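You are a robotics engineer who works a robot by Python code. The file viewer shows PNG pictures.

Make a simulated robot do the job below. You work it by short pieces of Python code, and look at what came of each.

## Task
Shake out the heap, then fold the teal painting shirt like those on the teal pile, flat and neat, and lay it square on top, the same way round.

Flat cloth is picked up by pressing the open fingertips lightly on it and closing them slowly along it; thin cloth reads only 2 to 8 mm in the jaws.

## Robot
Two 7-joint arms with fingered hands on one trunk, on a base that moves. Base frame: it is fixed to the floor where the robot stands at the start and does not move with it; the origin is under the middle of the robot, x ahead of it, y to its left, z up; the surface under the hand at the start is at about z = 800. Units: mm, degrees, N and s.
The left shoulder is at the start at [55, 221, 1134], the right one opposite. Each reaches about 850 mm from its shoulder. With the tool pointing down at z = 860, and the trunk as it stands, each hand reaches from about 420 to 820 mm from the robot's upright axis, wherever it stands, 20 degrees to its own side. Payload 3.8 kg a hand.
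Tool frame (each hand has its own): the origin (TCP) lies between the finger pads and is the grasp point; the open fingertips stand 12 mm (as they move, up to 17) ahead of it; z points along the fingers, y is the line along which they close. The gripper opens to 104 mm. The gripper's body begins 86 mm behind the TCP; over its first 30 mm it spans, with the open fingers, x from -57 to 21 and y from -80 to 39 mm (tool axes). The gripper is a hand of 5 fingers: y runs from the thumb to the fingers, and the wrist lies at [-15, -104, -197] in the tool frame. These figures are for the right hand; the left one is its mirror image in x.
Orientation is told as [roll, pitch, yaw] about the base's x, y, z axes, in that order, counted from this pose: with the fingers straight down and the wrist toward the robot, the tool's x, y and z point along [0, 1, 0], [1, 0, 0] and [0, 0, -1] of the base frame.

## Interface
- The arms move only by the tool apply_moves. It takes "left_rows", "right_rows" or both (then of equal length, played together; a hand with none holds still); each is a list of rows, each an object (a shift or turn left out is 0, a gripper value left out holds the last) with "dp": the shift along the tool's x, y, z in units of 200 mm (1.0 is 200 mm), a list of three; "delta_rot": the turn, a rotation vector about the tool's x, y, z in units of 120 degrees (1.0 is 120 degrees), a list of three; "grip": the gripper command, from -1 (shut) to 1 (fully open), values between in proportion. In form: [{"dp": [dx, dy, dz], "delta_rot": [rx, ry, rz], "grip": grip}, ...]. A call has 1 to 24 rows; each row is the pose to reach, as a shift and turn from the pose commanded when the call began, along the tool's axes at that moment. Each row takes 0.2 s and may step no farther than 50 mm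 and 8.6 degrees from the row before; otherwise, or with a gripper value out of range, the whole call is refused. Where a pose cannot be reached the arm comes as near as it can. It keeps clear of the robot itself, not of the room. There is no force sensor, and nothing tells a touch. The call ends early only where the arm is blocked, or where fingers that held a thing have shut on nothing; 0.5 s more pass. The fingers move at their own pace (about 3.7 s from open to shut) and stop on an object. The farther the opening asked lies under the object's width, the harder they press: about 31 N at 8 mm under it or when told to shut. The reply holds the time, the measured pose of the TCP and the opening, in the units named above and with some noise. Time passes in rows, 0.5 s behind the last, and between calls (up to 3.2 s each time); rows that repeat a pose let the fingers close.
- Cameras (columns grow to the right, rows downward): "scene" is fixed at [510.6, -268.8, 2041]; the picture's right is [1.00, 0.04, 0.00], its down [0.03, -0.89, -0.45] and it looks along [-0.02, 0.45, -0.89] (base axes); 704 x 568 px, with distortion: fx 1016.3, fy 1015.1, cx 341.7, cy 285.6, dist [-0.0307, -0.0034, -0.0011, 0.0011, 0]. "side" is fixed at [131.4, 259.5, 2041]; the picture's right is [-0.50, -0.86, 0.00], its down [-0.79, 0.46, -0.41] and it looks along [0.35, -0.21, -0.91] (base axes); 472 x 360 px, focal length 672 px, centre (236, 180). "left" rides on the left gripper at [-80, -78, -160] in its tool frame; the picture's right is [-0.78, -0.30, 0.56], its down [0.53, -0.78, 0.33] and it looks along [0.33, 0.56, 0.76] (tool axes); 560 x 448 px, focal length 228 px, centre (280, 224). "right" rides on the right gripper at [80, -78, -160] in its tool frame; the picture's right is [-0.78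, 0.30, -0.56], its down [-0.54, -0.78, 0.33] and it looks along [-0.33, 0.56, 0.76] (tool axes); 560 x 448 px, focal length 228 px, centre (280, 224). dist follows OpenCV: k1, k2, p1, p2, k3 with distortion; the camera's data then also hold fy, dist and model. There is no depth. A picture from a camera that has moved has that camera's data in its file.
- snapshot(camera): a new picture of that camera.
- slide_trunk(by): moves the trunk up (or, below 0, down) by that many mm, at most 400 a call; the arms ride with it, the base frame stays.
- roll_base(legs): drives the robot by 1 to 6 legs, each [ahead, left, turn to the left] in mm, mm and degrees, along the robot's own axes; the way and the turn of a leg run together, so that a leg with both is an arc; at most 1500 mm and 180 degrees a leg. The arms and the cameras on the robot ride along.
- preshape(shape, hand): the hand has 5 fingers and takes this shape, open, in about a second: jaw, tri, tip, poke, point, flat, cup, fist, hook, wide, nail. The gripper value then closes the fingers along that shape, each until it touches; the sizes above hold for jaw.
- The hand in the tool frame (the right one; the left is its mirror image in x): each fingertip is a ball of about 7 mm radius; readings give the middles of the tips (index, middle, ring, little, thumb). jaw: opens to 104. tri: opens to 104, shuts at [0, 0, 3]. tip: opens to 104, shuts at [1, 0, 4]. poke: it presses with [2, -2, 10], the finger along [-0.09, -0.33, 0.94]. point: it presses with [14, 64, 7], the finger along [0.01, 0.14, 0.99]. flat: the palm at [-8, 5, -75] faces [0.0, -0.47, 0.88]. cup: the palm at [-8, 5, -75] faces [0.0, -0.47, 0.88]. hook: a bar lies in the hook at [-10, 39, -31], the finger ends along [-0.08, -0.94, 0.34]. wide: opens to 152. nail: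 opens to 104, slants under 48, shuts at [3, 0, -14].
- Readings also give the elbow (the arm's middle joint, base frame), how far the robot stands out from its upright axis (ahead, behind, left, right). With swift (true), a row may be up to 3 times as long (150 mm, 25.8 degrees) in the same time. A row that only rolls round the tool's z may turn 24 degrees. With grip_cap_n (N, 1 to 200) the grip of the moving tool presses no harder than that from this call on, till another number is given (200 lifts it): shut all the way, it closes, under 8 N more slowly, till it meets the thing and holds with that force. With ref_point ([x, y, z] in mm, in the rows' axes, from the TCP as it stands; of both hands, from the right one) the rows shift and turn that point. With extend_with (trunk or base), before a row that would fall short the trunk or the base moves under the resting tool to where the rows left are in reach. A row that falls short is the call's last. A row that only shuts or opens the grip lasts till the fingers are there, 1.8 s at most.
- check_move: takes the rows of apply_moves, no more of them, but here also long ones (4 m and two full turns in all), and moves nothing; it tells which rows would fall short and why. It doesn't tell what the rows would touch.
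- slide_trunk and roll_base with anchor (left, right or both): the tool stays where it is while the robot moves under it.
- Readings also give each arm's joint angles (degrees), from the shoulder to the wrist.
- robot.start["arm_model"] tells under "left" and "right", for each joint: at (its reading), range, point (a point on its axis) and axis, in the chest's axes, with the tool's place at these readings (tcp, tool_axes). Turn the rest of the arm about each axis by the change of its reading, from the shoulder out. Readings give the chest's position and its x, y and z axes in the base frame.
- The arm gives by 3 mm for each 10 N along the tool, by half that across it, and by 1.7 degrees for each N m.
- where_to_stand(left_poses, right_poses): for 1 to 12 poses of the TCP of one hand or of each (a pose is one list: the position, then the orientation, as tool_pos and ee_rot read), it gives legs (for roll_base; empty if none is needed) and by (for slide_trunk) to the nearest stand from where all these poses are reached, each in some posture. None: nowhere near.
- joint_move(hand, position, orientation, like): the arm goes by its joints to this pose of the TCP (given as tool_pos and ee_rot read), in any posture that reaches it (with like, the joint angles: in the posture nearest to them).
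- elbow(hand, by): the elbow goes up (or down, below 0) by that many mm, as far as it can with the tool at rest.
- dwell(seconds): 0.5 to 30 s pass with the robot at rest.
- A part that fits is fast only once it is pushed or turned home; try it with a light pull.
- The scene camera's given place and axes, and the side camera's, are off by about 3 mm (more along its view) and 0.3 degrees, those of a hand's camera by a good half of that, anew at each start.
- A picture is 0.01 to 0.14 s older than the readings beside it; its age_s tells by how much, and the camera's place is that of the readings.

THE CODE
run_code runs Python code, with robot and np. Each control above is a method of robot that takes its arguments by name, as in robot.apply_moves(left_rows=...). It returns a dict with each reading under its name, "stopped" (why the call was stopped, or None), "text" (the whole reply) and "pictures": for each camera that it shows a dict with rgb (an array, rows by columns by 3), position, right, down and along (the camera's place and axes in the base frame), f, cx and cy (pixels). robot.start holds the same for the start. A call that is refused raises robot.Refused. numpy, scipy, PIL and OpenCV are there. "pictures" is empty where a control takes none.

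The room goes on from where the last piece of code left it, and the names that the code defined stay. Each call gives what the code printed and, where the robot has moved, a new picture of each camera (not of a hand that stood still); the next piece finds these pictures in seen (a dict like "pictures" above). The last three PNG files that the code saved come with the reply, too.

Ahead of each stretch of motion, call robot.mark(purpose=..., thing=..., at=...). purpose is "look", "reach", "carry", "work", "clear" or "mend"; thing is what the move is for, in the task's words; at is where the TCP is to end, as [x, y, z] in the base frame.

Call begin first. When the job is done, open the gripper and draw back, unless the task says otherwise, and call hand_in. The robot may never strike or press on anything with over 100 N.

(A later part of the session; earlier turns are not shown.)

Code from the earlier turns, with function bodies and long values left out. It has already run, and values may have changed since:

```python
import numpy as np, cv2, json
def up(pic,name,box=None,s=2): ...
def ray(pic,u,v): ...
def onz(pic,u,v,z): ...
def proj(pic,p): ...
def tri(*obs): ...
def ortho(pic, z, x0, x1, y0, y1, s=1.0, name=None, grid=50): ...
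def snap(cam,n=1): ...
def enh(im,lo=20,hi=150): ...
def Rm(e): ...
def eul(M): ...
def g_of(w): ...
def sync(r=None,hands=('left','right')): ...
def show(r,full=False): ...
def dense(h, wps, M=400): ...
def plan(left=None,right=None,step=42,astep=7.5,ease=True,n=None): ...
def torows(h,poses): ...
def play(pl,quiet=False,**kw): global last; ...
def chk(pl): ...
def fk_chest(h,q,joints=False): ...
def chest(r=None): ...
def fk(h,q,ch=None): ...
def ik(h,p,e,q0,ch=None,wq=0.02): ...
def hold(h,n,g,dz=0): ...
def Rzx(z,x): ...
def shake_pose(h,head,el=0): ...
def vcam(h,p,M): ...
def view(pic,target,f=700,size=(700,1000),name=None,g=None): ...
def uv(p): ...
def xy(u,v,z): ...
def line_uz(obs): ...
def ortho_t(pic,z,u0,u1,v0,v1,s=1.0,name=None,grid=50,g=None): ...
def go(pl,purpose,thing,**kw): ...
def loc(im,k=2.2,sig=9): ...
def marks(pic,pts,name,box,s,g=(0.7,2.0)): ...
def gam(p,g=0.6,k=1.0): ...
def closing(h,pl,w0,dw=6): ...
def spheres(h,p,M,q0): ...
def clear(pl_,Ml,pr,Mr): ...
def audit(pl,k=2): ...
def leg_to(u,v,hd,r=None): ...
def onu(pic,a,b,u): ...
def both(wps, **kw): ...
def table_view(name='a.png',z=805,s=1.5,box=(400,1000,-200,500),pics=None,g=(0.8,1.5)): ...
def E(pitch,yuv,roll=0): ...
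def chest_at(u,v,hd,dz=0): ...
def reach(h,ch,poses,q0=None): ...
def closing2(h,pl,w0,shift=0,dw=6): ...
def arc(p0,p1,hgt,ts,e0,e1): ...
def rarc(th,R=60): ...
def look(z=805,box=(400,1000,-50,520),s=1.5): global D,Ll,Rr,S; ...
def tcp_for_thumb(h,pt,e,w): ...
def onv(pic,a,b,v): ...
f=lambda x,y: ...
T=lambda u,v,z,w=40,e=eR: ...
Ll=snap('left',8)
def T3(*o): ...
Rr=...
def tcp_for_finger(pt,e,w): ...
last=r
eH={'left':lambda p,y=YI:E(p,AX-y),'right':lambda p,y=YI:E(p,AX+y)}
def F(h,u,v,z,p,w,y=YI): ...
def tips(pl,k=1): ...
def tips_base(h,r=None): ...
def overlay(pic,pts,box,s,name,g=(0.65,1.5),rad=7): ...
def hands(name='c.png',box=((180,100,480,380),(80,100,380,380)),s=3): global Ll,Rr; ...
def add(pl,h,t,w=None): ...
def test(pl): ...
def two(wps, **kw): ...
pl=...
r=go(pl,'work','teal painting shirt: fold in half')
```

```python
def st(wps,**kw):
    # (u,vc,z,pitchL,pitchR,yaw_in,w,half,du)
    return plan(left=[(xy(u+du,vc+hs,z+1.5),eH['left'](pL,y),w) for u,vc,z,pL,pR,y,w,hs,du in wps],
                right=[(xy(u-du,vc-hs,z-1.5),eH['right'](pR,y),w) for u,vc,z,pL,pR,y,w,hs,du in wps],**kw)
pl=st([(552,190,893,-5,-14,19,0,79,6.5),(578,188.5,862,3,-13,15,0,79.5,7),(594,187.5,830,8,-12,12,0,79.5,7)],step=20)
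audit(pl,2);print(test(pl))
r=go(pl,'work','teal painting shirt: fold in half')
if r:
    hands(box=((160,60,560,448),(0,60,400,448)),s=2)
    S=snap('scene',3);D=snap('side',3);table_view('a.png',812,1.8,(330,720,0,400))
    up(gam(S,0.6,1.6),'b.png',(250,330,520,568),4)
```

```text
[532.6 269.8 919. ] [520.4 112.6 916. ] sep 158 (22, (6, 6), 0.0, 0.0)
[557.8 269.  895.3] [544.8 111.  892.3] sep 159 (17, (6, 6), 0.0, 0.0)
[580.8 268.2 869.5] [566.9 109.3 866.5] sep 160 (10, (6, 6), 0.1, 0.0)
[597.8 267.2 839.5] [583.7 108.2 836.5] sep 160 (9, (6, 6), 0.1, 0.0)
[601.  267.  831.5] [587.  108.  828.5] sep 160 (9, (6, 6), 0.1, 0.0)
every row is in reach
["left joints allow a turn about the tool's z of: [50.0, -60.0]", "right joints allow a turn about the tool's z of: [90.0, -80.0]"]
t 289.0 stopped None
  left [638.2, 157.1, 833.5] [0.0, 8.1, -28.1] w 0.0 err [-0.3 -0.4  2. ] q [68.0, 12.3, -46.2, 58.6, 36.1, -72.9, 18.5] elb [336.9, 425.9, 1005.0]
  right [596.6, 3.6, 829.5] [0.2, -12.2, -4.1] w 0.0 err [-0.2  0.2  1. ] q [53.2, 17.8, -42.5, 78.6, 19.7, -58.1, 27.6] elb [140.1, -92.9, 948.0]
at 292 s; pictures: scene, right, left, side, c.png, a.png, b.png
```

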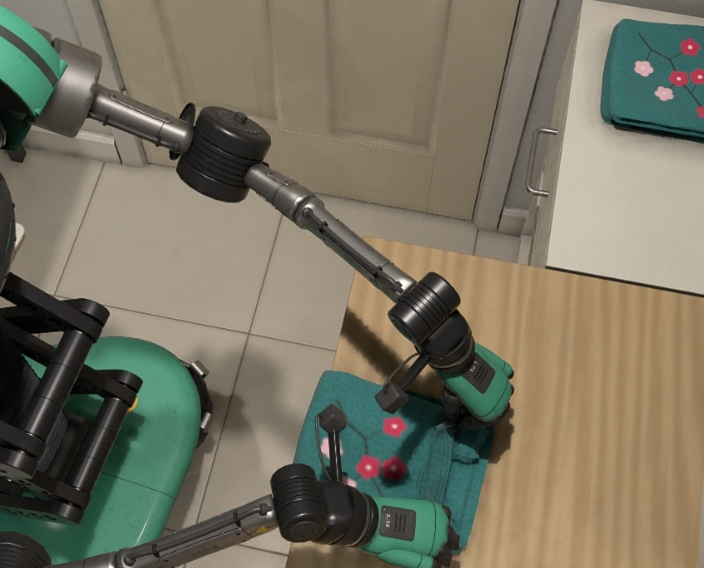

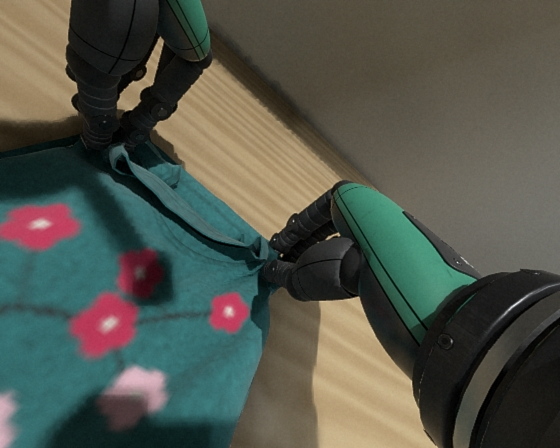

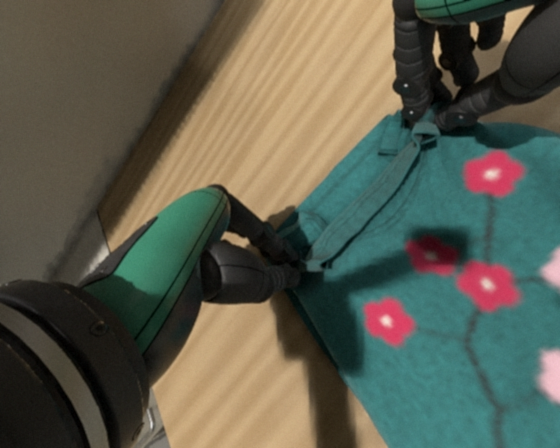

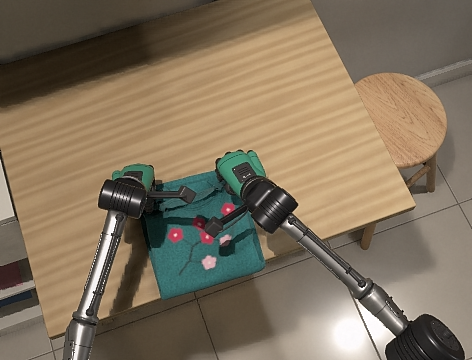

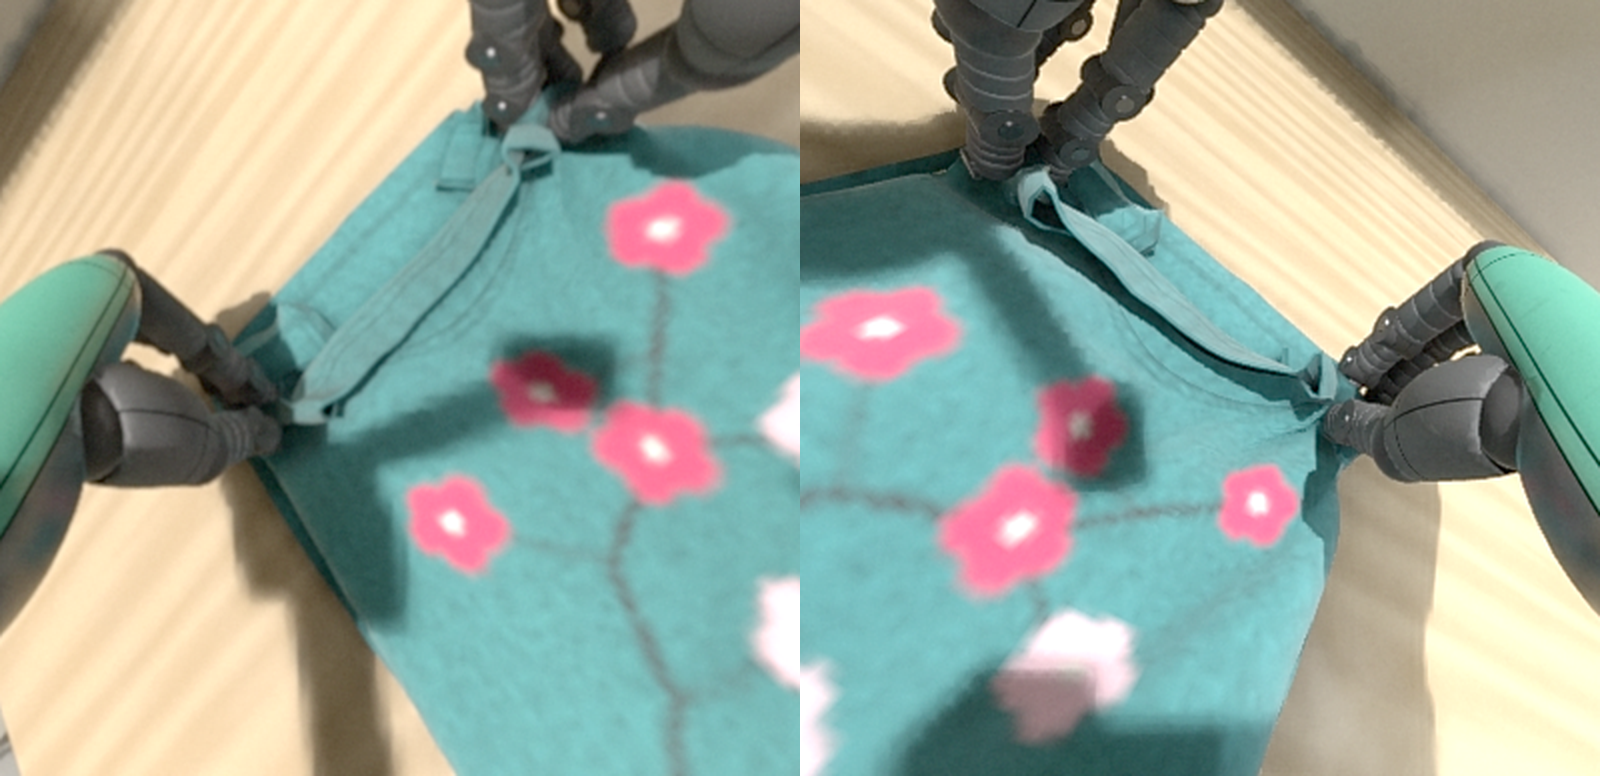

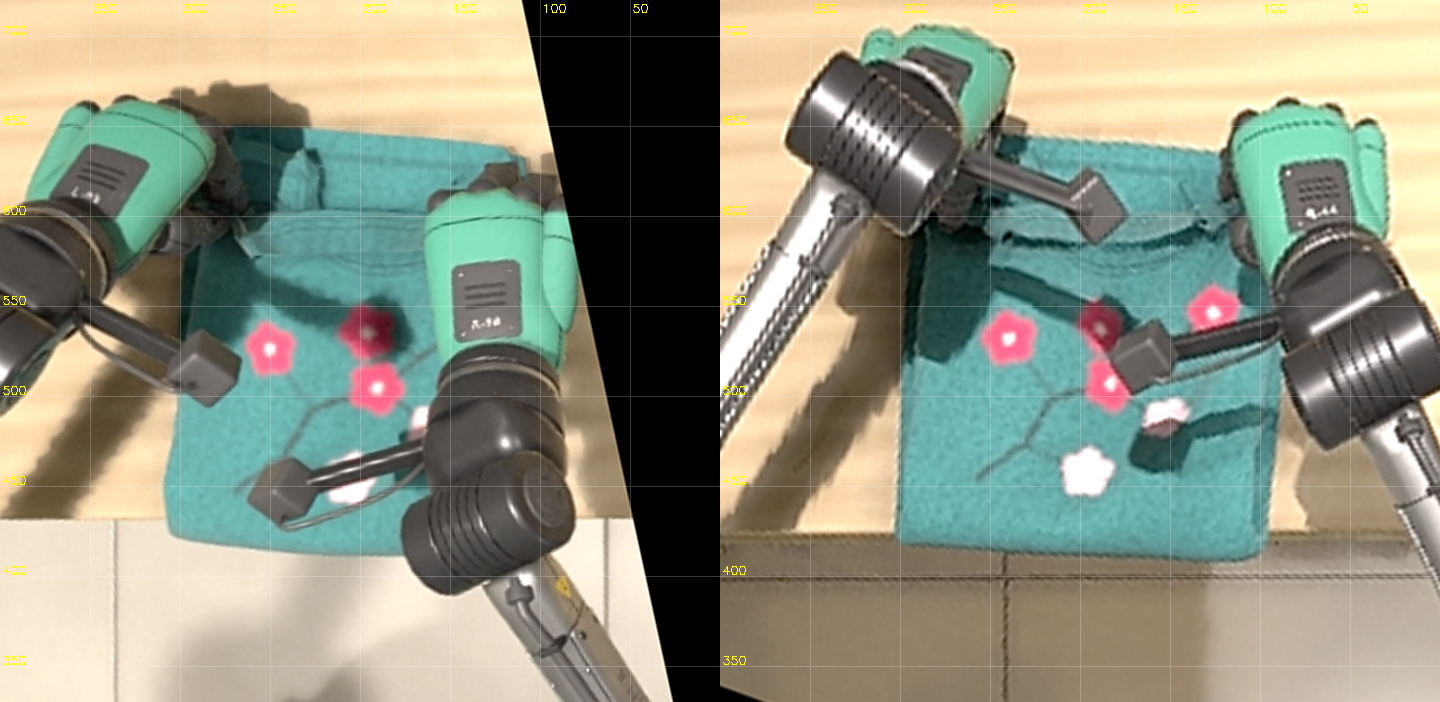

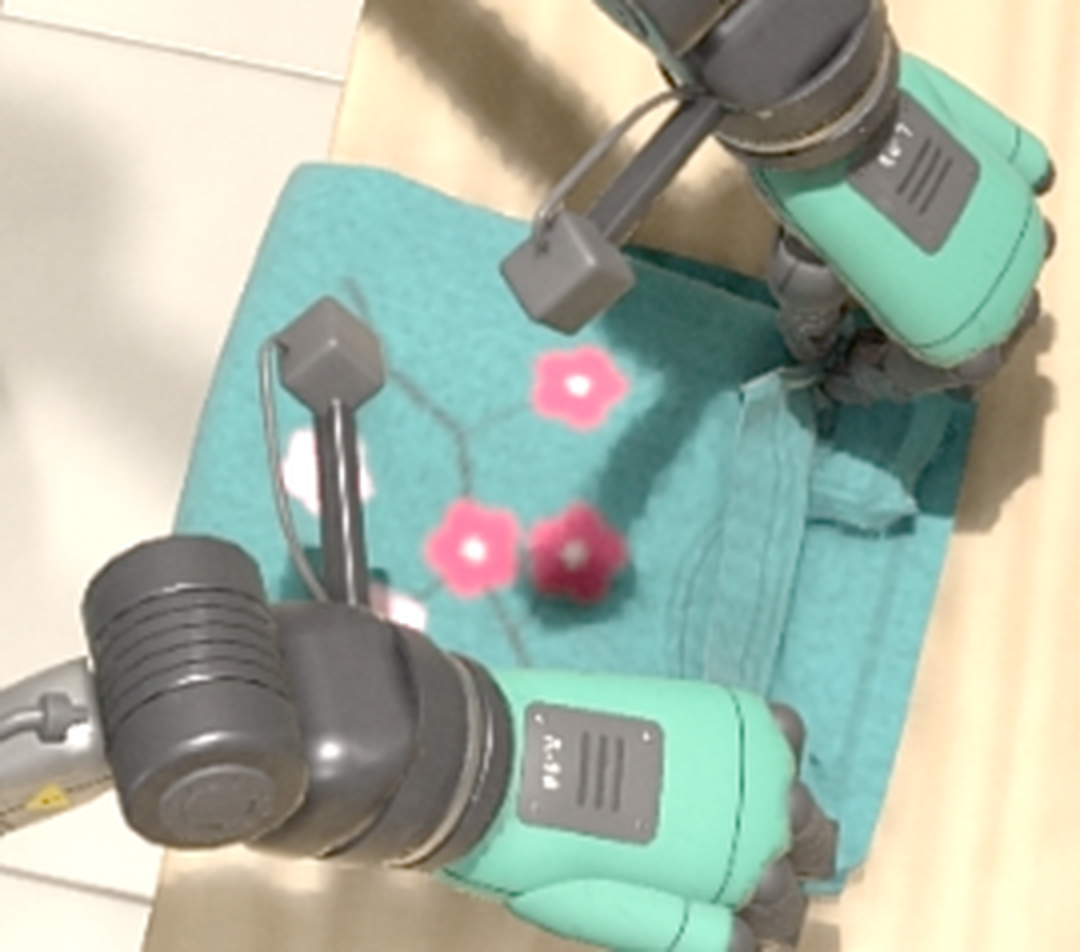

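```python
def TH(h,u,v,z,p,w,y):
    e=eH[h](p,y);return (tcp_for_thumb(h,xy(u,v,z),e,w),e,w)
for h in('left','right'): print(h,uv(tips_base(h)[4]),uv(tips_base(h)[0]))
pl={'left':[],'right':[]}
for i,w in enumerate([6,12,18,22]):
    k=(i+1)/4
    add(pl,'left',TH('left',593,269.5,829-3*k,8-7*k,w,12+2*k));add(pl,'right',TH('right',579,107.5,824+0.5*k,-12-6*k,w,12+2*k))
audit(pl,1)
for u,dz,dv in[(8,0,0),(19,0,1),(30,0,2),(41,0,3),(52,1,3),(60,10,2),(62,35,-4),(55,65,-14)]:
    add(pl,'left',TH('left',593+u,269.5-0.06*u-dv,826+dz,1,22,14));add(pl,'right',TH('right',579+u,107.5-0.06*u+dv,824.5+dz,-18,22,14))
audit(pl,3);print(test(pl))
r=go(pl,'clear','teal painting shirt: let go and stroke the collar down')
if r:
    hands(box=((160,60,560,448),(0,60,400,448)),s=2)
    S=snap('scene',3);D=snap('side',3);table_view('a.png',812,1.8,(330,720,0,400))
    up(gam(S,0.6,1.6),'b.png',(250,330,520,568),4)
```

```text
left [591.8 268.9 829.8] [603.1 258.3 828.1]
right [582.  108.6 825.7] [593.5 116.4 826.4]
[603.7 265.9 830. ] [588.9 108.6 829.6] sep 158 (9, (6, 6), 0.0, 0.0)
[606.4 264.9 829.4] [591.7 109.1 830.8] sep 157 (9, (6, 6), 0.0, 0.0)
[609.1 263.8 828.9] [594.3 109.5 832.1] sep 155 (10, (6, 6), 0.0, 0.0)
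[610.9 263.  828.7] [596.  109.9 833.2] sep 154 (10, (6, 6), 0.0, 0.0)
[610.9 263.  828.7] [596.  109.9 833.2] sep 154 (10, (6, 6), 0.0, 0.0)
[603.7 265.9 830. ] [588.9 108.6 829.6] sep 158 (9, (6, 6), 0.0, 0.0)
[610.9 263.  828.7] [596.  109.9 833.2] sep 154 (10, (6, 6), 0.0, 0.0)
[640.9 259.2 828.7] [626.  110.1 833.2] sep 150 (8, (6, 6), 0.0, 0.0)
[670.9 257.4 838.7] [656.  108.3 843.2] sep 150 (8, (6, 6), 0.2, 0.0)
[665.9 273.7 893.7] [651.   92.6 898.2] sep 182 (29, (6, 6), 0.1, 0.0)
every row is in reach
["left joints allow a turn about the tool's z of: [20.0, -50.0]", "right joints allow a turn about the tool's z of: [80.0, -60.0]"]
t 298.9 stopped None
  left [703.1, 152.6, 895.0] [0.1, 0.9, -29.9] w 21.1 err [-0.5 -0.1  1.3] q [78.2, 7.7, -42.5, 43.0, 37.8, -65.3, 8.2] elb [351.8, 399.0, 1052.0]
  right [656.7, -22.4, 899.5] [-0.1, -18.0, -2.2] w 22.0 err [-0.4  0.6  1.3] q [64.5, 14.9, -41.5, 66.5, 25.8, -52.4, 20.0] elb [177.9, -88.9, 990.9]
at 299 s; pictures: scene, right, left, side, c.png, a.png, b.png
```

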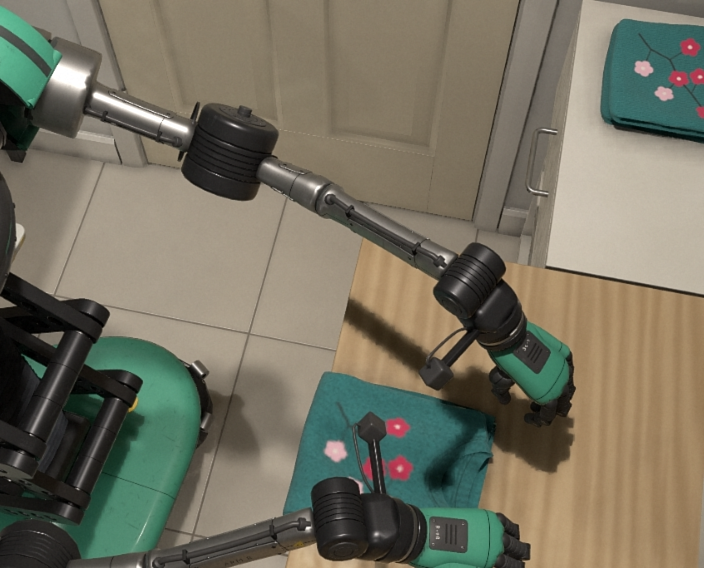

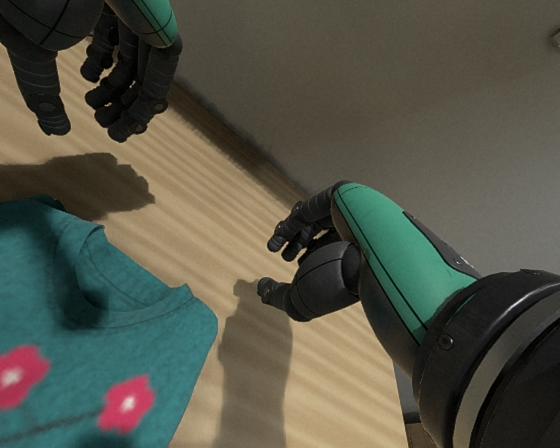

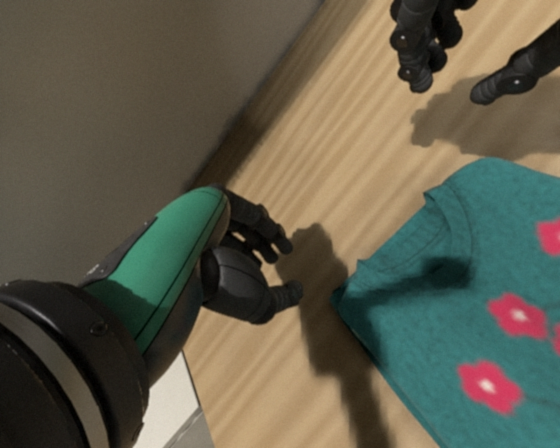

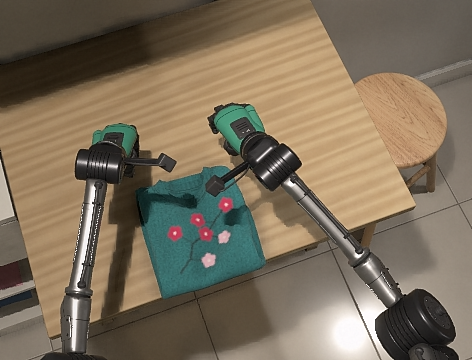

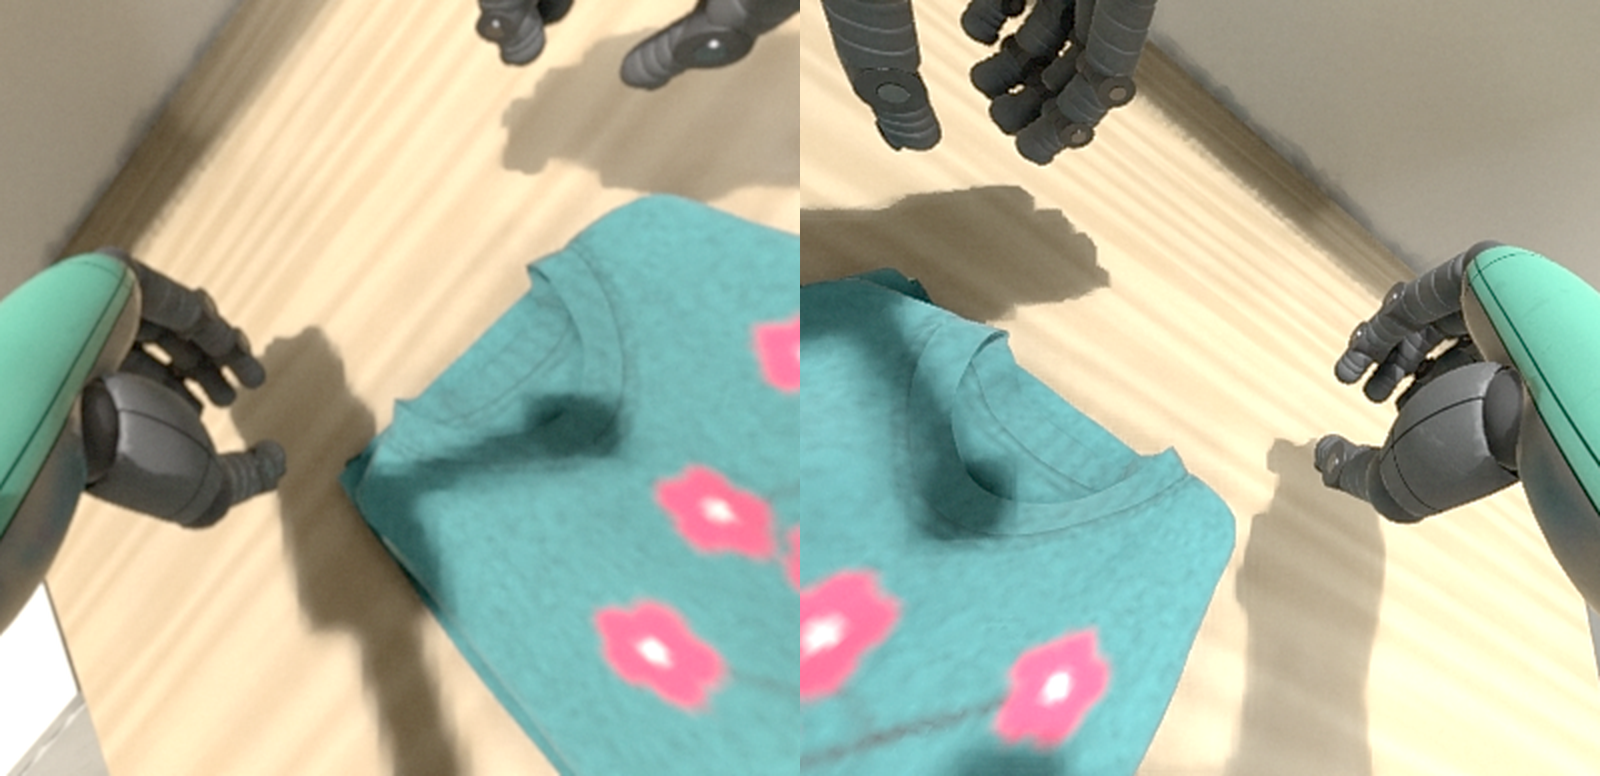

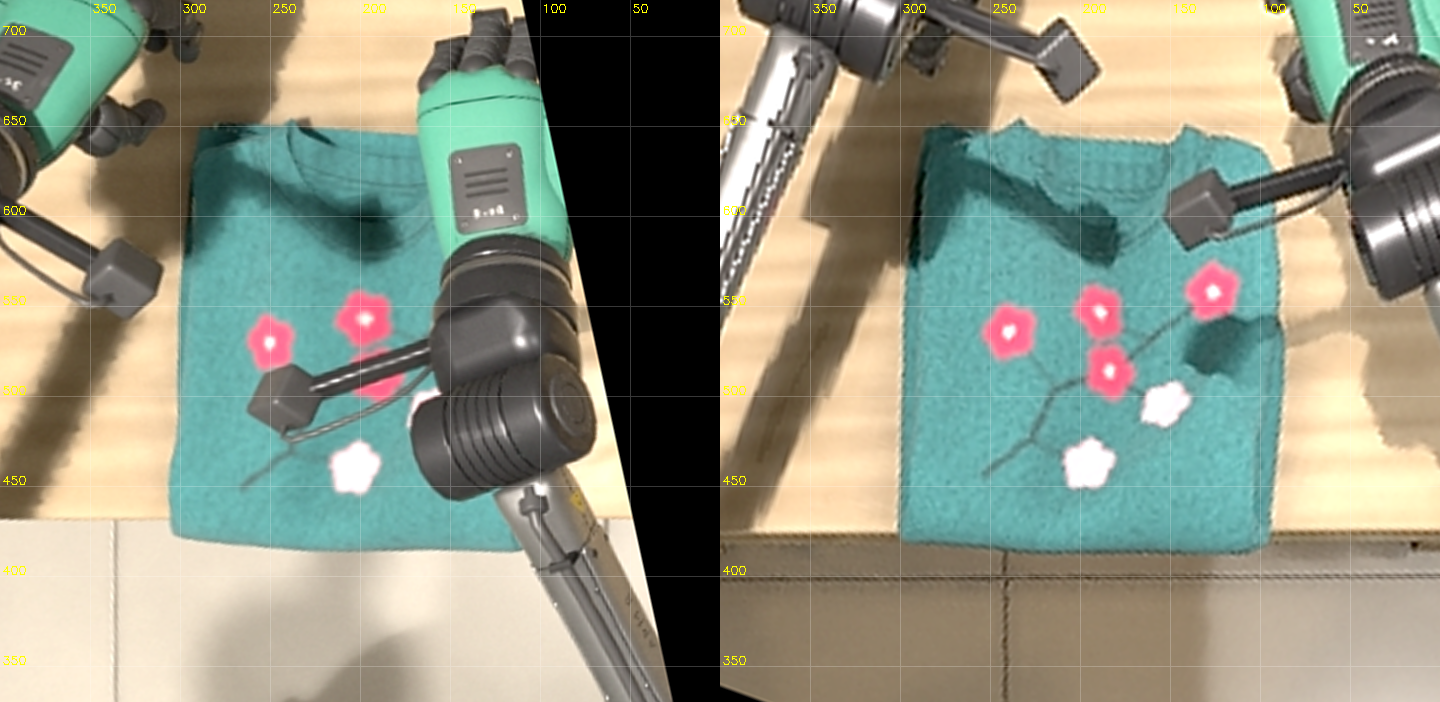

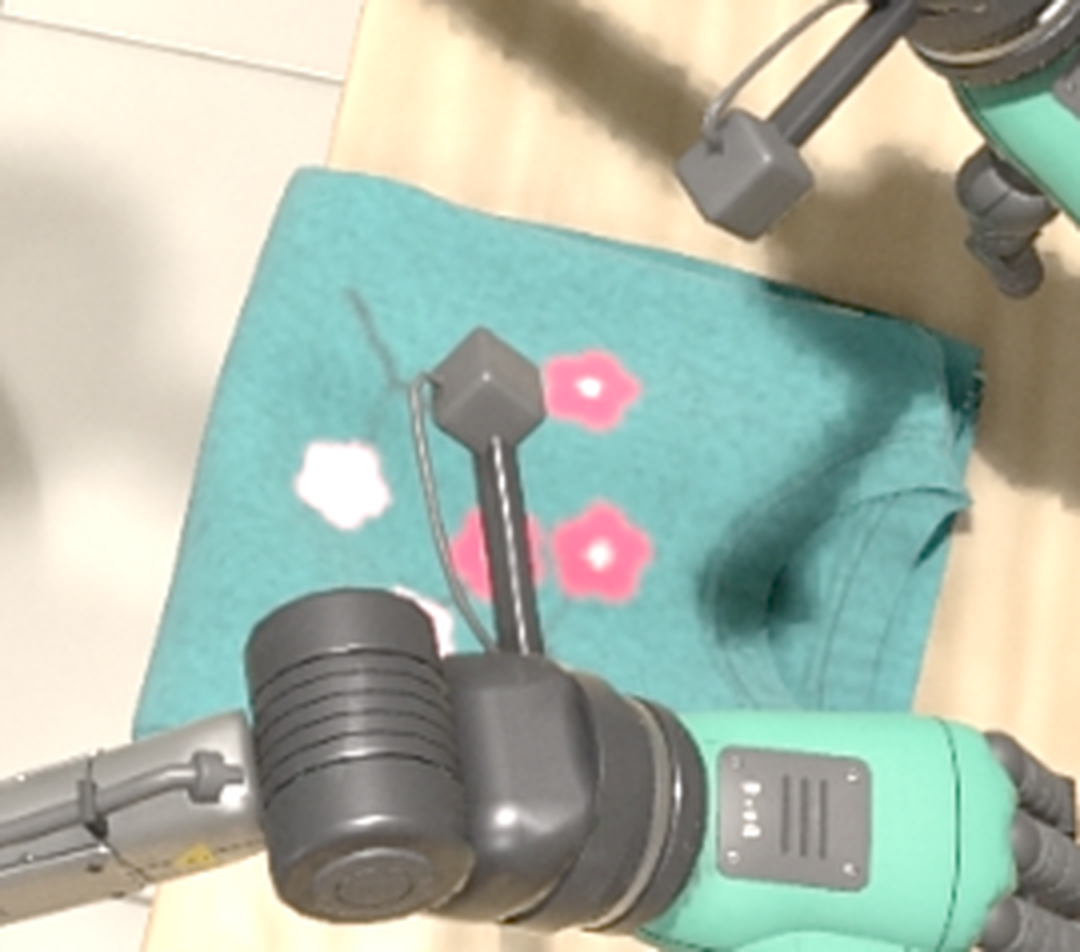

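```python
def cam_at(h,p,e):
    M=Rm(e);sx=1 if h=='right' else -1
    ref=Rr if h=='right' else Ll
    M0=Rm(last[h+'_ee_rot']);p0=np.array(last[h+'_tool_pos'])
    q=dict(ref)
    q['position']=np.array(p)+M@(M0.T@(np.array(ref['position'])-p0))
    for k in('right','down','along'): q[k]=M@(M0.T@np.array(ref[k]))
    return q
c1=cam_at('right',[804.7,69.7,837.0],[-0.3,-45,68.2])
print('plate',onv(c1,163,50,1055),onv(c1,178,32,1055),onv(c1,152,72,1055),'lever end',onv(c1,123,8,1005),'lever root',onv(c1,160,43,1005))
def flowers(pic):
    im=pic['rgb'].astype(float);m=((im[...,0]-im[...,1])>28)&(im[...,2]>im[...,1]*0.95)
    m=cv2.morphologyEx(m.astype(np.uint8),cv2.MORPH_CLOSE,np.ones((5,5),np.uint8))
    n,lab,stt,cen=cv2.connectedComponentsWithStats(m)
    return [(cen[i].round(1).tolist(),int(stt[i,4])) for i in range(1,n) if stt[i,4]>30]
for nm,p in(('S',S),('D',D),('L',Ll),('R',Rr)): print(nm,[(c,a,uv(onz(p,*c,820)).tolist()) for c,a in flowers(p)])
```

```text
plate [ 517.8 1055.  1000.9] [ 527.1 1055.  1075.1] [ 522.6 1055.   923.5] lever end [ 403.4 1005.  1010.4] lever root [ 510.7 1005.  1005.5]
S [([689.6, 46.9], 259, [855.3, 940.5, 820.0]), ([643.0, 67.7], 164, [788.2, 884.6, 820.0]), ([687.0, 77.3], 447, [854.7, 880.6, 820.0]), ([663.8, 93.3], 136, [822.4, 842.8, 820.0]), ([700.4, 111.4], 65, [877.9, 821.0, 820.0]), ([396.6, 426.8], 347, [529.6, 246.9, 820.0]), ([335.2, 450.2], 272, [460.6, 200.7, 820.0]), ([397.0, 468.0], 538, [540.1, 194.5, 820.0]), ([367.8, 468.7], 161, [505.0, 186.0, 820.0])]
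D [([225.5, 204.1], 162, [555.1, 127.5, 820.0]), ([201.4, 226.8], 311, [526.7, 187.2, 820.0]), ([174.7, 232.6], 168, [533.1, 239.3, 820.0]), ([223.6, 236.6], 78, [493.1, 153.7, 820.0]), ([208.4, 259.6], 109, [459.8, 196.2, 820.0])]
L [([549.6, 236.4], 666, [558.8, 130.0, 820.0]), ([518.4, 316.6], 1791, [539.8, 189.7, 820.0]), ([556.6, 338.8], 162, [520.3, 187.9, 820.0]), ([489.3, 386.0], 2179, [524.8, 239.9, 820.0])]
R [([19.5, 374.1], 2140, [541.8, 184.0, 820.0]), ([125.9, 404.4], 2170, [549.3, 124.6, 820.0])]
at 299 s; pictures: none, as the robot has not moved
```

```python
print(T3((S,396.6,426.8),(Ll,489.3,386.0)),T3((D,174.7,232.6),(Ll,489.3,386.0)),T3((S,396.6,426.8),(D,174.7,232.6)))
print(T3((D,225.5,204.1),(Rr,125.9,404.4)),T3((S,397,468),(Ll,518.4,316.6)))
poses=[(xy(960,865,1090),E(-38,0)),(xy(905,865,1020),E(-38,0)),(xy(830,865,940),E(-38,0)),(xy(752,865,862),E(-38,0))]
for b in[(240,630,18),(230,600,28),(260,600,25),(250,560,35),(280,640,20),(300,660,10)]:
    ch=chest_at(*b);print(b)
    for x in reach('right',ch,poses,[70,30,-45,50,-10,-70,50]): print('   ',x)
print('left')
for b in[(195,520,12),(220,470,20),(200,470,10),(215,440,15)]:
    ch=chest_at(*b);print(b)
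    for x in reach('left',ch,poses,[70,20,-40,50,30,-70,20]): print('   ',x)
print(robot.where_to_stand(right_poses=[list(p)+list(e) for p,e in poses]))
print(robot.where_to_stand(left_poses=[list(p)+list(e) for p,e in poses]))
```

```text
(array([529.8, 237.9, 846.4]), [0.3, 0.3]) (array([527.6, 239.3, 834.9]), [0.5, 0.5]) (array([528.9, 240.7, 834.6]), [1.4, 1.4])
(array([545.2, 129.6, 846.2]), [1.1, 1.1]) (array([540.6, 191.3, 830.4]), [0.4, 0.4])
(240, 630, 18)
    ([83, -6, -50, 56, -15, -75, 62], 0.0, [612, 574, 1075])
    ([72, -2, -56, 72, -20, -83, 67], 0.0, [604, 550, 1016])
    ([61, 0, -64, 83, -27, -90, 74], 0.0, [579, 532, 963])
    ([51, 0, -73, 87, -35, -95, 82], 0.0, [546, 522, 923])
(230, 600, 28)
    ([82, 3, -48, 61, -16, -79, 62], 0.0, [633, 567, 1066])
    ([71, 6, -53, 75, -21, -86, 67], 0.0, [623, 546, 1012])
    ([60, 7, -60, 85, -28, -93, 75], 0.0, [599, 530, 962])
    ([51, 6, -68, 88, -35, -98, 83], 0.0, [565, 523, 924])
(260, 600, 25)
    ([81, 0, -50, 64, -17, -82, 62], 0.0, [650, 562, 1061])
    ([70, 2, -55, 77, -22, -89, 68], 0.0, [639, 544, 1009])
    ([60, 3, -63, 86, -28, -96, 75], 0.0, [614, 529, 960])
    ([51, 2, -72, 88, -36, -101, 83], 0.0, [579, 524, 922])
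(250, 560, 35)
    ([80, 7, -48, 65, -18, -85, 63], 0.0, [664, 558, 1060])
    ([70, 9, -52, 77, -22, -91, 68], 0.0, [653, 541, 1009])
    ([60, 9, -59, 85, -29, -98, 76], 0.0, [629, 528, 962])
    ([52, 6, -67, 86, -35, -103, 84], 0.0, [594, 525, 926])
(280, 640, 20)
    ([78, 0, -51, 73, -16, -85, 60], 0.0, [663, 565, 1046])
    ([68, 3, -57, 85, -21, -91, 66], 0.0, [648, 546, 997])
    ([58, 4, -66, 94, -29, -97, 73], 0.0, [621, 531, 950])
    ([49, 3, -75, 95, -37, -102, 82], 0.0, [586, 526, 913])
(300, 660, 10)
    ([79, -9, -54, 70, -15, -83, 60], 0.0, [649, 567, 1052])
    ([68, -6, -61, 82, -21, -89, 66], 0.0, [635, 547, 1000])
    ([58, -3, -71, 92, -28, -95, 73], 0.0, [608, 531, 952])
    ([49, -2, -82, 94, -36, -100, 82], 0.0, [574, 524, 915])
left
(195, 520, 12)
    ([79, 20, -34, 58, 36, -41, 6], 0.0, [450, 885, 1059])
    ([61, 28, -30, 79, 30, -41, 14], 0.0, [396, 915, 992])
    ([40, 36, -24, 97, 24, -38, 21], 0.0, [315, 932, 937])
    ([17, 38, -16, 108, 16, -30, 24], 0.0, [226, 928, 905])
(220, 470, 20)
    ([83, 13, -33, 48, 46, -38, -7], 0.0, [447, 836, 1077])
    ([65, 22, -31, 71, 39, -39, 2], 0.0, [392, 866, 999])
    ([44, 30, -26, 90, 35, -35, 6], 0.0, [310, 882, 938])
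    ([24, 37, -20, 102, 32, -27, 8], 0.0, [222, 882, 909])
(200, 470, 10)
    ([78, 26, -30, 57, 44, -41, -2], 0.0, [452, 853, 1059])
    ([59, 34, -26, 78, 39, -40, 7], 0.0, [393, 883, 995])
    ([36, 41, -17, 95, 34, -34, 13], 0.0, [309, 900, 946])
    ([12, 43, -7, 106, 30, -26, 14], 0.0, [221, 895, 919])
(215, 440, 15)
    ([81, 21, -29, 50, 49, -39, -11], 0.0, [451, 822, 1071])
    ([62, 30, -26, 72, 45, -39, -2], 0.0, [393, 852, 998])
    ([40, 38, -19, 91, 42, -34, 3], 0.0, [309, 868, 945])
    ([18, 43, -12, 102, 40, -24, 4], 0.0, [221, 868, 922])
{'stopped': None, 'text': 'legs: [[375.0, 525.0, 0.0], [0.0, 0.0, 15.0]]\nby: 0.0', 'legs': [[375.0, 525.0, 0.0], [0.0, 0.0, 15.0]], 'by': 0.0, 'pictures': {}}
{'stopped': None, 'text': 'legs: [[300.0, 225.0, 0.0]]\nby: 0.0', 'legs': [[300.0, 225.0, 0.0]], 'by': 0.0, 'pictures': {}}
at 299 s; pictures: scene, side
```

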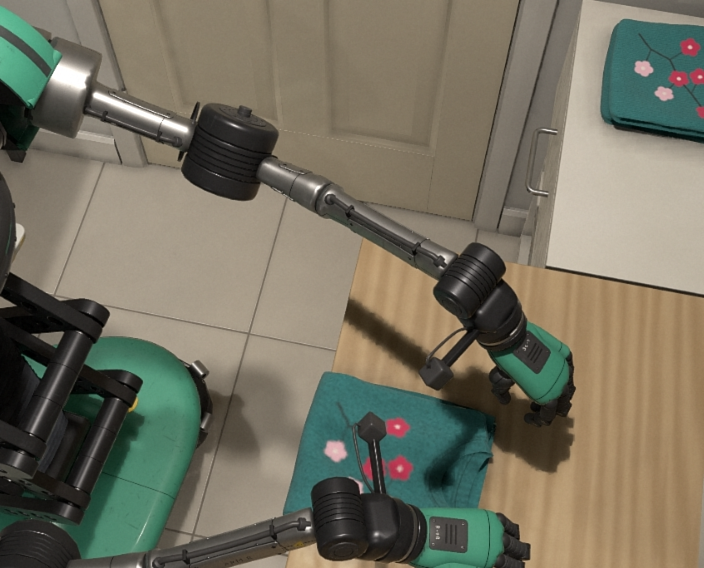

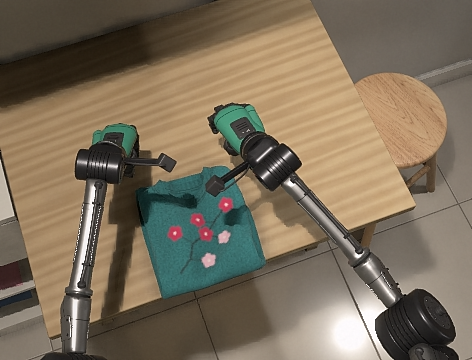

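```python
PY=-2
def TL(u,v,z,p,w,y=PY):
    e=E(p,y);return (tcp_for_thumb('left',xy(u,v,z),e,w),e,w)
pl=plan(left=[(xy(560,255,910),E(-20,-15),46),(xy(440,215,890),E(-45,-6),46),TL(378,198,825,-56,46),TL(386,197.5,789,-57,46)],
        right=[(xy(610,45,920),E(-22,18),22),(xy(540,-15,940),E(-27,32),22),(xy(495,-38,948),E(-29,40),22),(xy(482,-42,950),E(-30,42),22)])
tips({'left':pl['left']},2);audit(pl,3);print(test(pl))
r=go(pl,'reach','teal painting shirt: middle of the fold')
if r:
    print([uv(p) for p in tips_base('left')])
    Ll=snap('left',4);Rr=snap('right',4);S=snap('scene',3);D=snap('side',3)
    overlay(Ll,tips_base('left'),(160,60,560,400),3,'c.png')
    table_view('a.png',818,1.8,(330,720,0,400))
    up(gam(Rr,0.65,1.5),'b.png',(0,40,320,300),4)
```

```text
left
  tcp [647.2 270.4 898.6] fing [675.7 260.6 896.3] thumb [618.1 280.6 894.2] w 46
  tcp [574.1 257.5 909.7] fing [602.8 249.5 915. ] thumb [546.5 265.3 897.7] w 46
  tcp [504.2 239.3 905.4] fing [531.2 234.  917.8] thumb [479.7 244.2 886.8] w 46
  tcp [438.6 214.5 889.6] fing [462.2 212.1 908.3] thumb [419.  216.5 865.4] w 46
  tcp [394.2 196.6 836.5] fing [413.8 195.9 859.5] thumb [379.6 197.1 809. ] w 46
  tcp [400.4 197.  816.6] fing [419.8 196.3 839.8] thumb [386.  197.5 789. ] w 46
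[647.2 270.4 898.6] [644.9  84.4 902.4] sep 186 (29, (6, 6), 0.0, 0.0)
[538.7 250.2 909.3] [599.8  34.8 923.8] sep 224 (93, (6, 6), 0.1, 0.1)
[438.6 214.5 889.6] [538.9 -15.7 940.2] sep 256 (173, (6, 6), 0.2, 0.1)
[400.4 197.  816.6] [482. -42. 950.] sep 286 (225, (6, 9), 0.2, 0.1)
[400.4 197.  816.6] [482. -42. 950.] sep 286 (225, (6, 9), 0.2, 0.1)
every row is in reach
["left joints allow a turn about the tool's z of: [320.0, -80.0]", "right joints allow a turn about the tool's z of: [190.0, -140.0]"]
t 301.9 stopped None
  left [427.8, 124.0, 817.3] [-0.2, -57.0, -11.8] w 45.0 err [-0.9  0.3  0.7] q [26.1, 21.8, -71.9, 104.7, -71.2, -75.6, 91.8] elb [188.0, 511.9, 869.1]
  right [466.7, -125.6, 950.2] [-0.2, -30.0, 31.8] w 22.0 err [-0.5  0.3  0.2] q [37.1, 54.3, -18.7, 97.2, 97.6, -49.3, -39.9] elb [-5.9, -219.0, 991.0]
[array([419.5, 190.3, 840.3]), array([419.6, 207.9, 840.1]), array([418.2, 224.2, 842.6]), array([408.6, 238.5, 850.5]), array([385.4, 197.5, 789.6])]
at 302 s; pictures: scene, right, left, side, c.png, a.png, b.png
```

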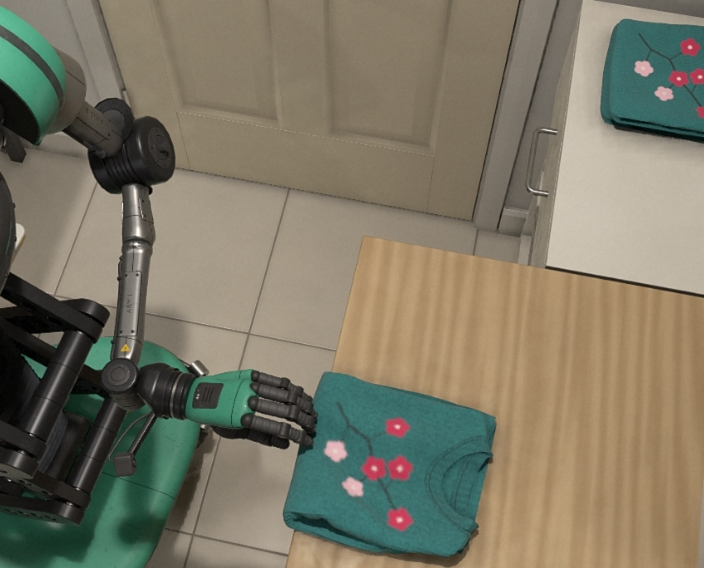

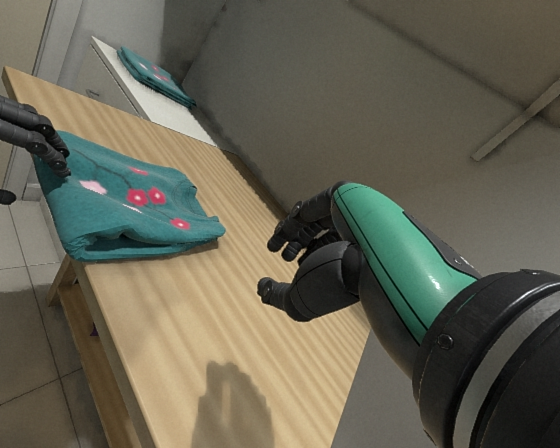

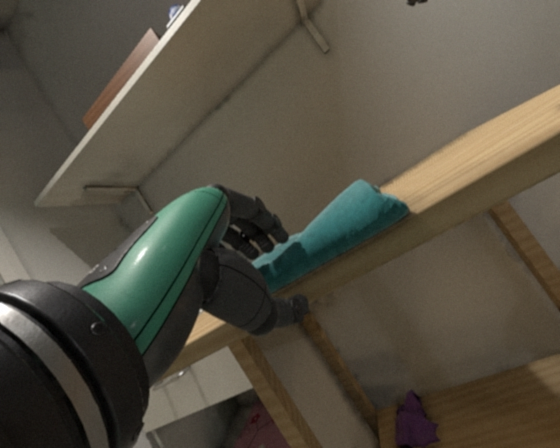

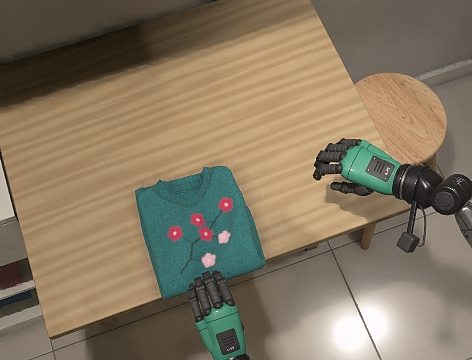

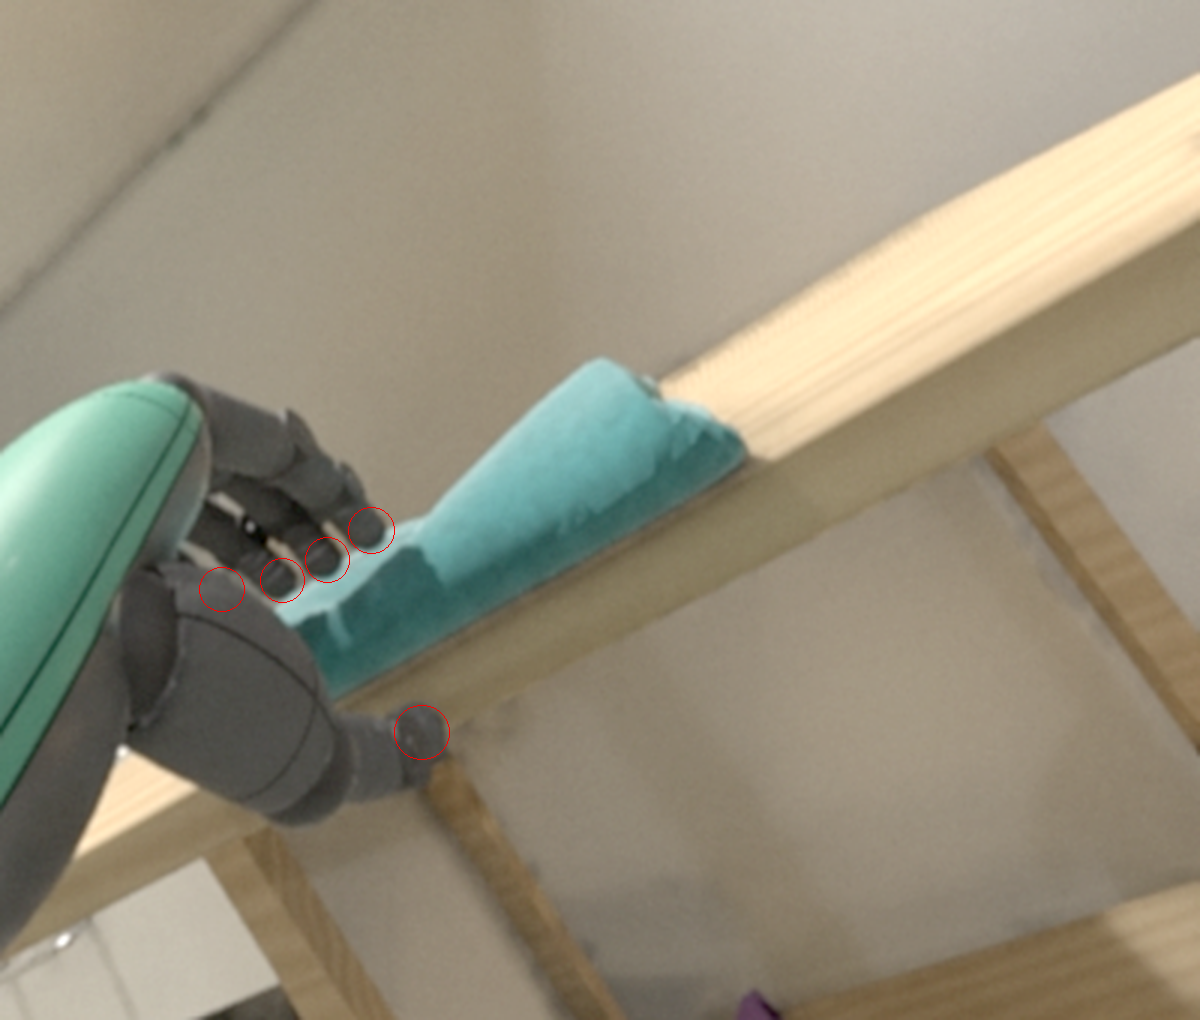

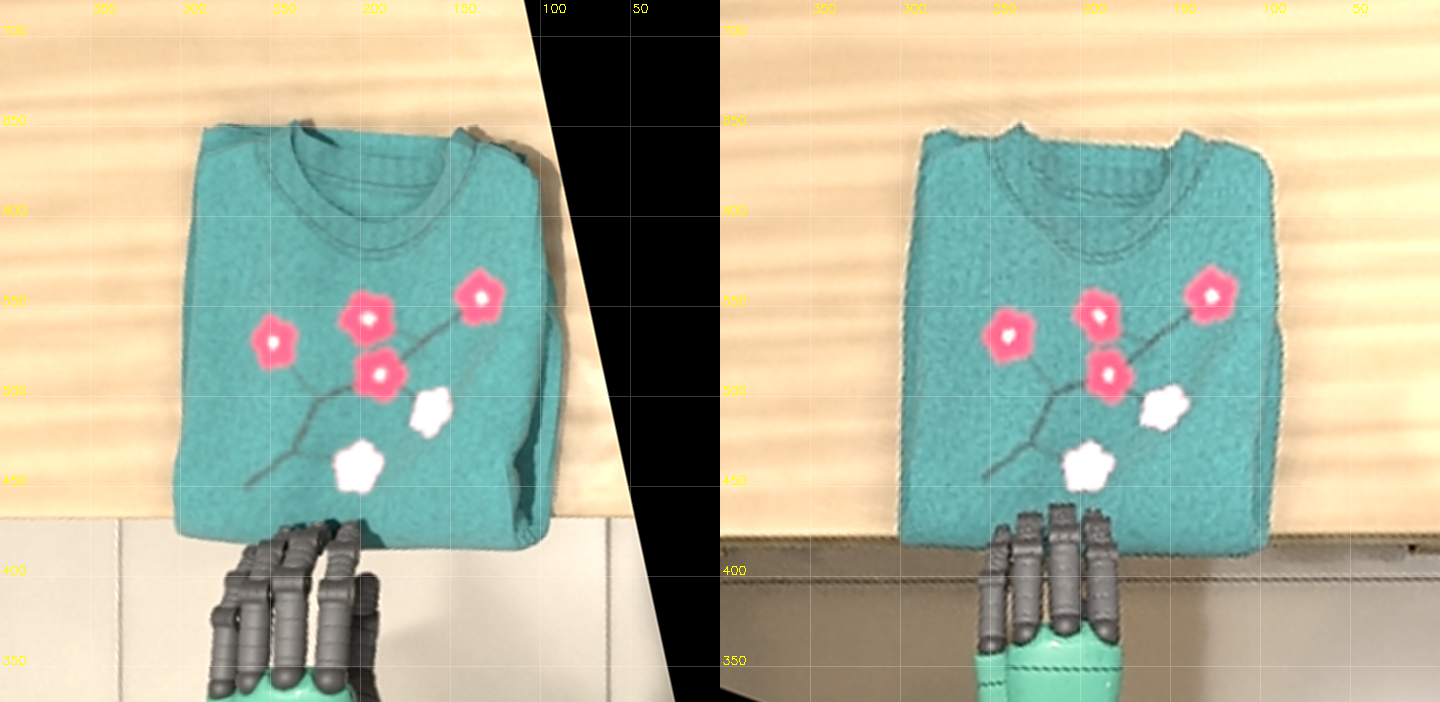

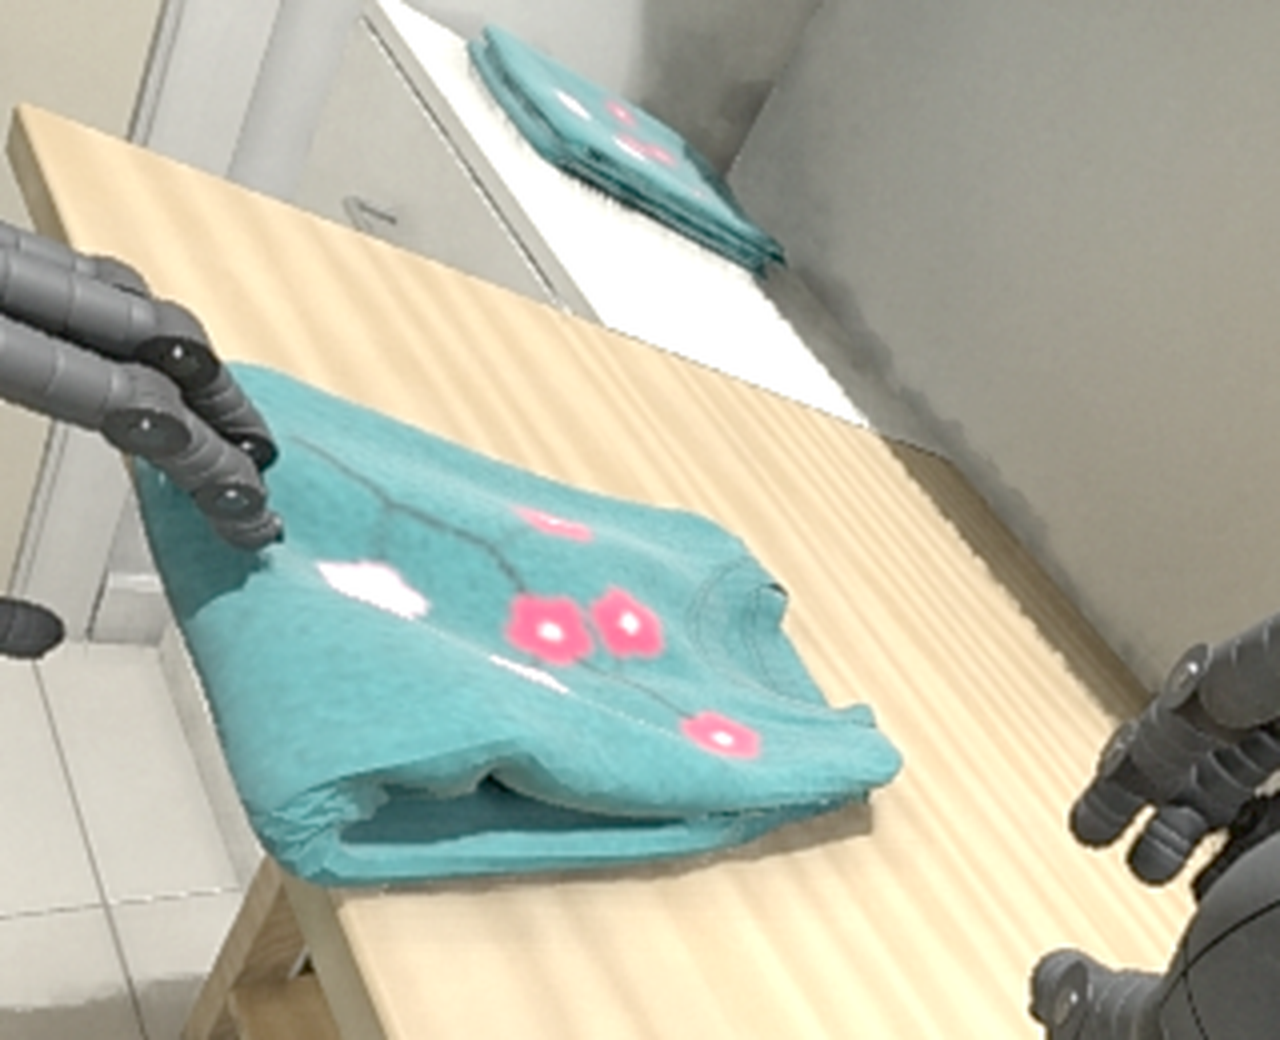

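```python
Rr=snap('right',8);S=snap('scene',8);D=snap('side',8)
def px(pic,u,v,z): return tuple(proj(pic,xy(u,v,z)))
g=lambda x,y:(x/4-0.4,40+y/4-0.4)
feat={'left red':((555,522),(533.5,240)),'top red':((630,623),(544,189.5)),'mid red':((549,631),(511.5,184)),'right red':((724,738),(555.5,127)),'big pale':((375,590),(460,196)),'small pale':((530,672),(494,154)),'twig end':((292,437),(454,254)),'twig knee':((390,503),(474,227)),'L neck':((783,588),(652,233)),'R neck':((868,708),(648,142))}
for k,(a,b) in feat.items(): print(k,T3((Rr,*g(*a)),(D,*px(D,*b,818))))
print('arch',onv(Rr,*g(510,757),108),'low',onv(Rr,*g(500,875),92),'sh',onv(Rr,*g(890,750),100),'table',onv(Rr,*g(500,888),90))
up(gam(Rr,0.6,1.8),'a.png',(50,190,240,280),8)
up(gam(S,0.65,1.7),'b.png',(275,360,510,568),5)
```

```text
left red (array([529.3, 241.1, 822. ]), [2.7, 2.7])
top red (array([542.3, 190.5, 815.2]), [2.8, 2.8])
mid red (array([510.2, 184.7, 812.7]), [3.2, 3.2])
right red (array([554.6, 127.9, 813.8]), [2.8, 2.8])
big pale (array([458.4, 196.3, 814.5]), [2.6, 2.6])
small pale (array([490.3, 155.3, 819.7]), [3.1, 3.1])
twig end (array([448.1, 254.7, 827.8]), [2.9, 2.9])
twig knee (array([468.2, 228. , 827.1]), [2.9, 2.9])
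L neck (array([650.7, 235.6, 809.7]), [5.5, 5.5])
R neck (array([645.7, 144.6, 813.7]), [4.8, 4.8])
arch [460.4 108.  830.6] low [464.8  92.  793.7] sh [606.  100.  835.6] table [465.6  90.  789.6]
at 302 s; pictures: a.png, b.png
```

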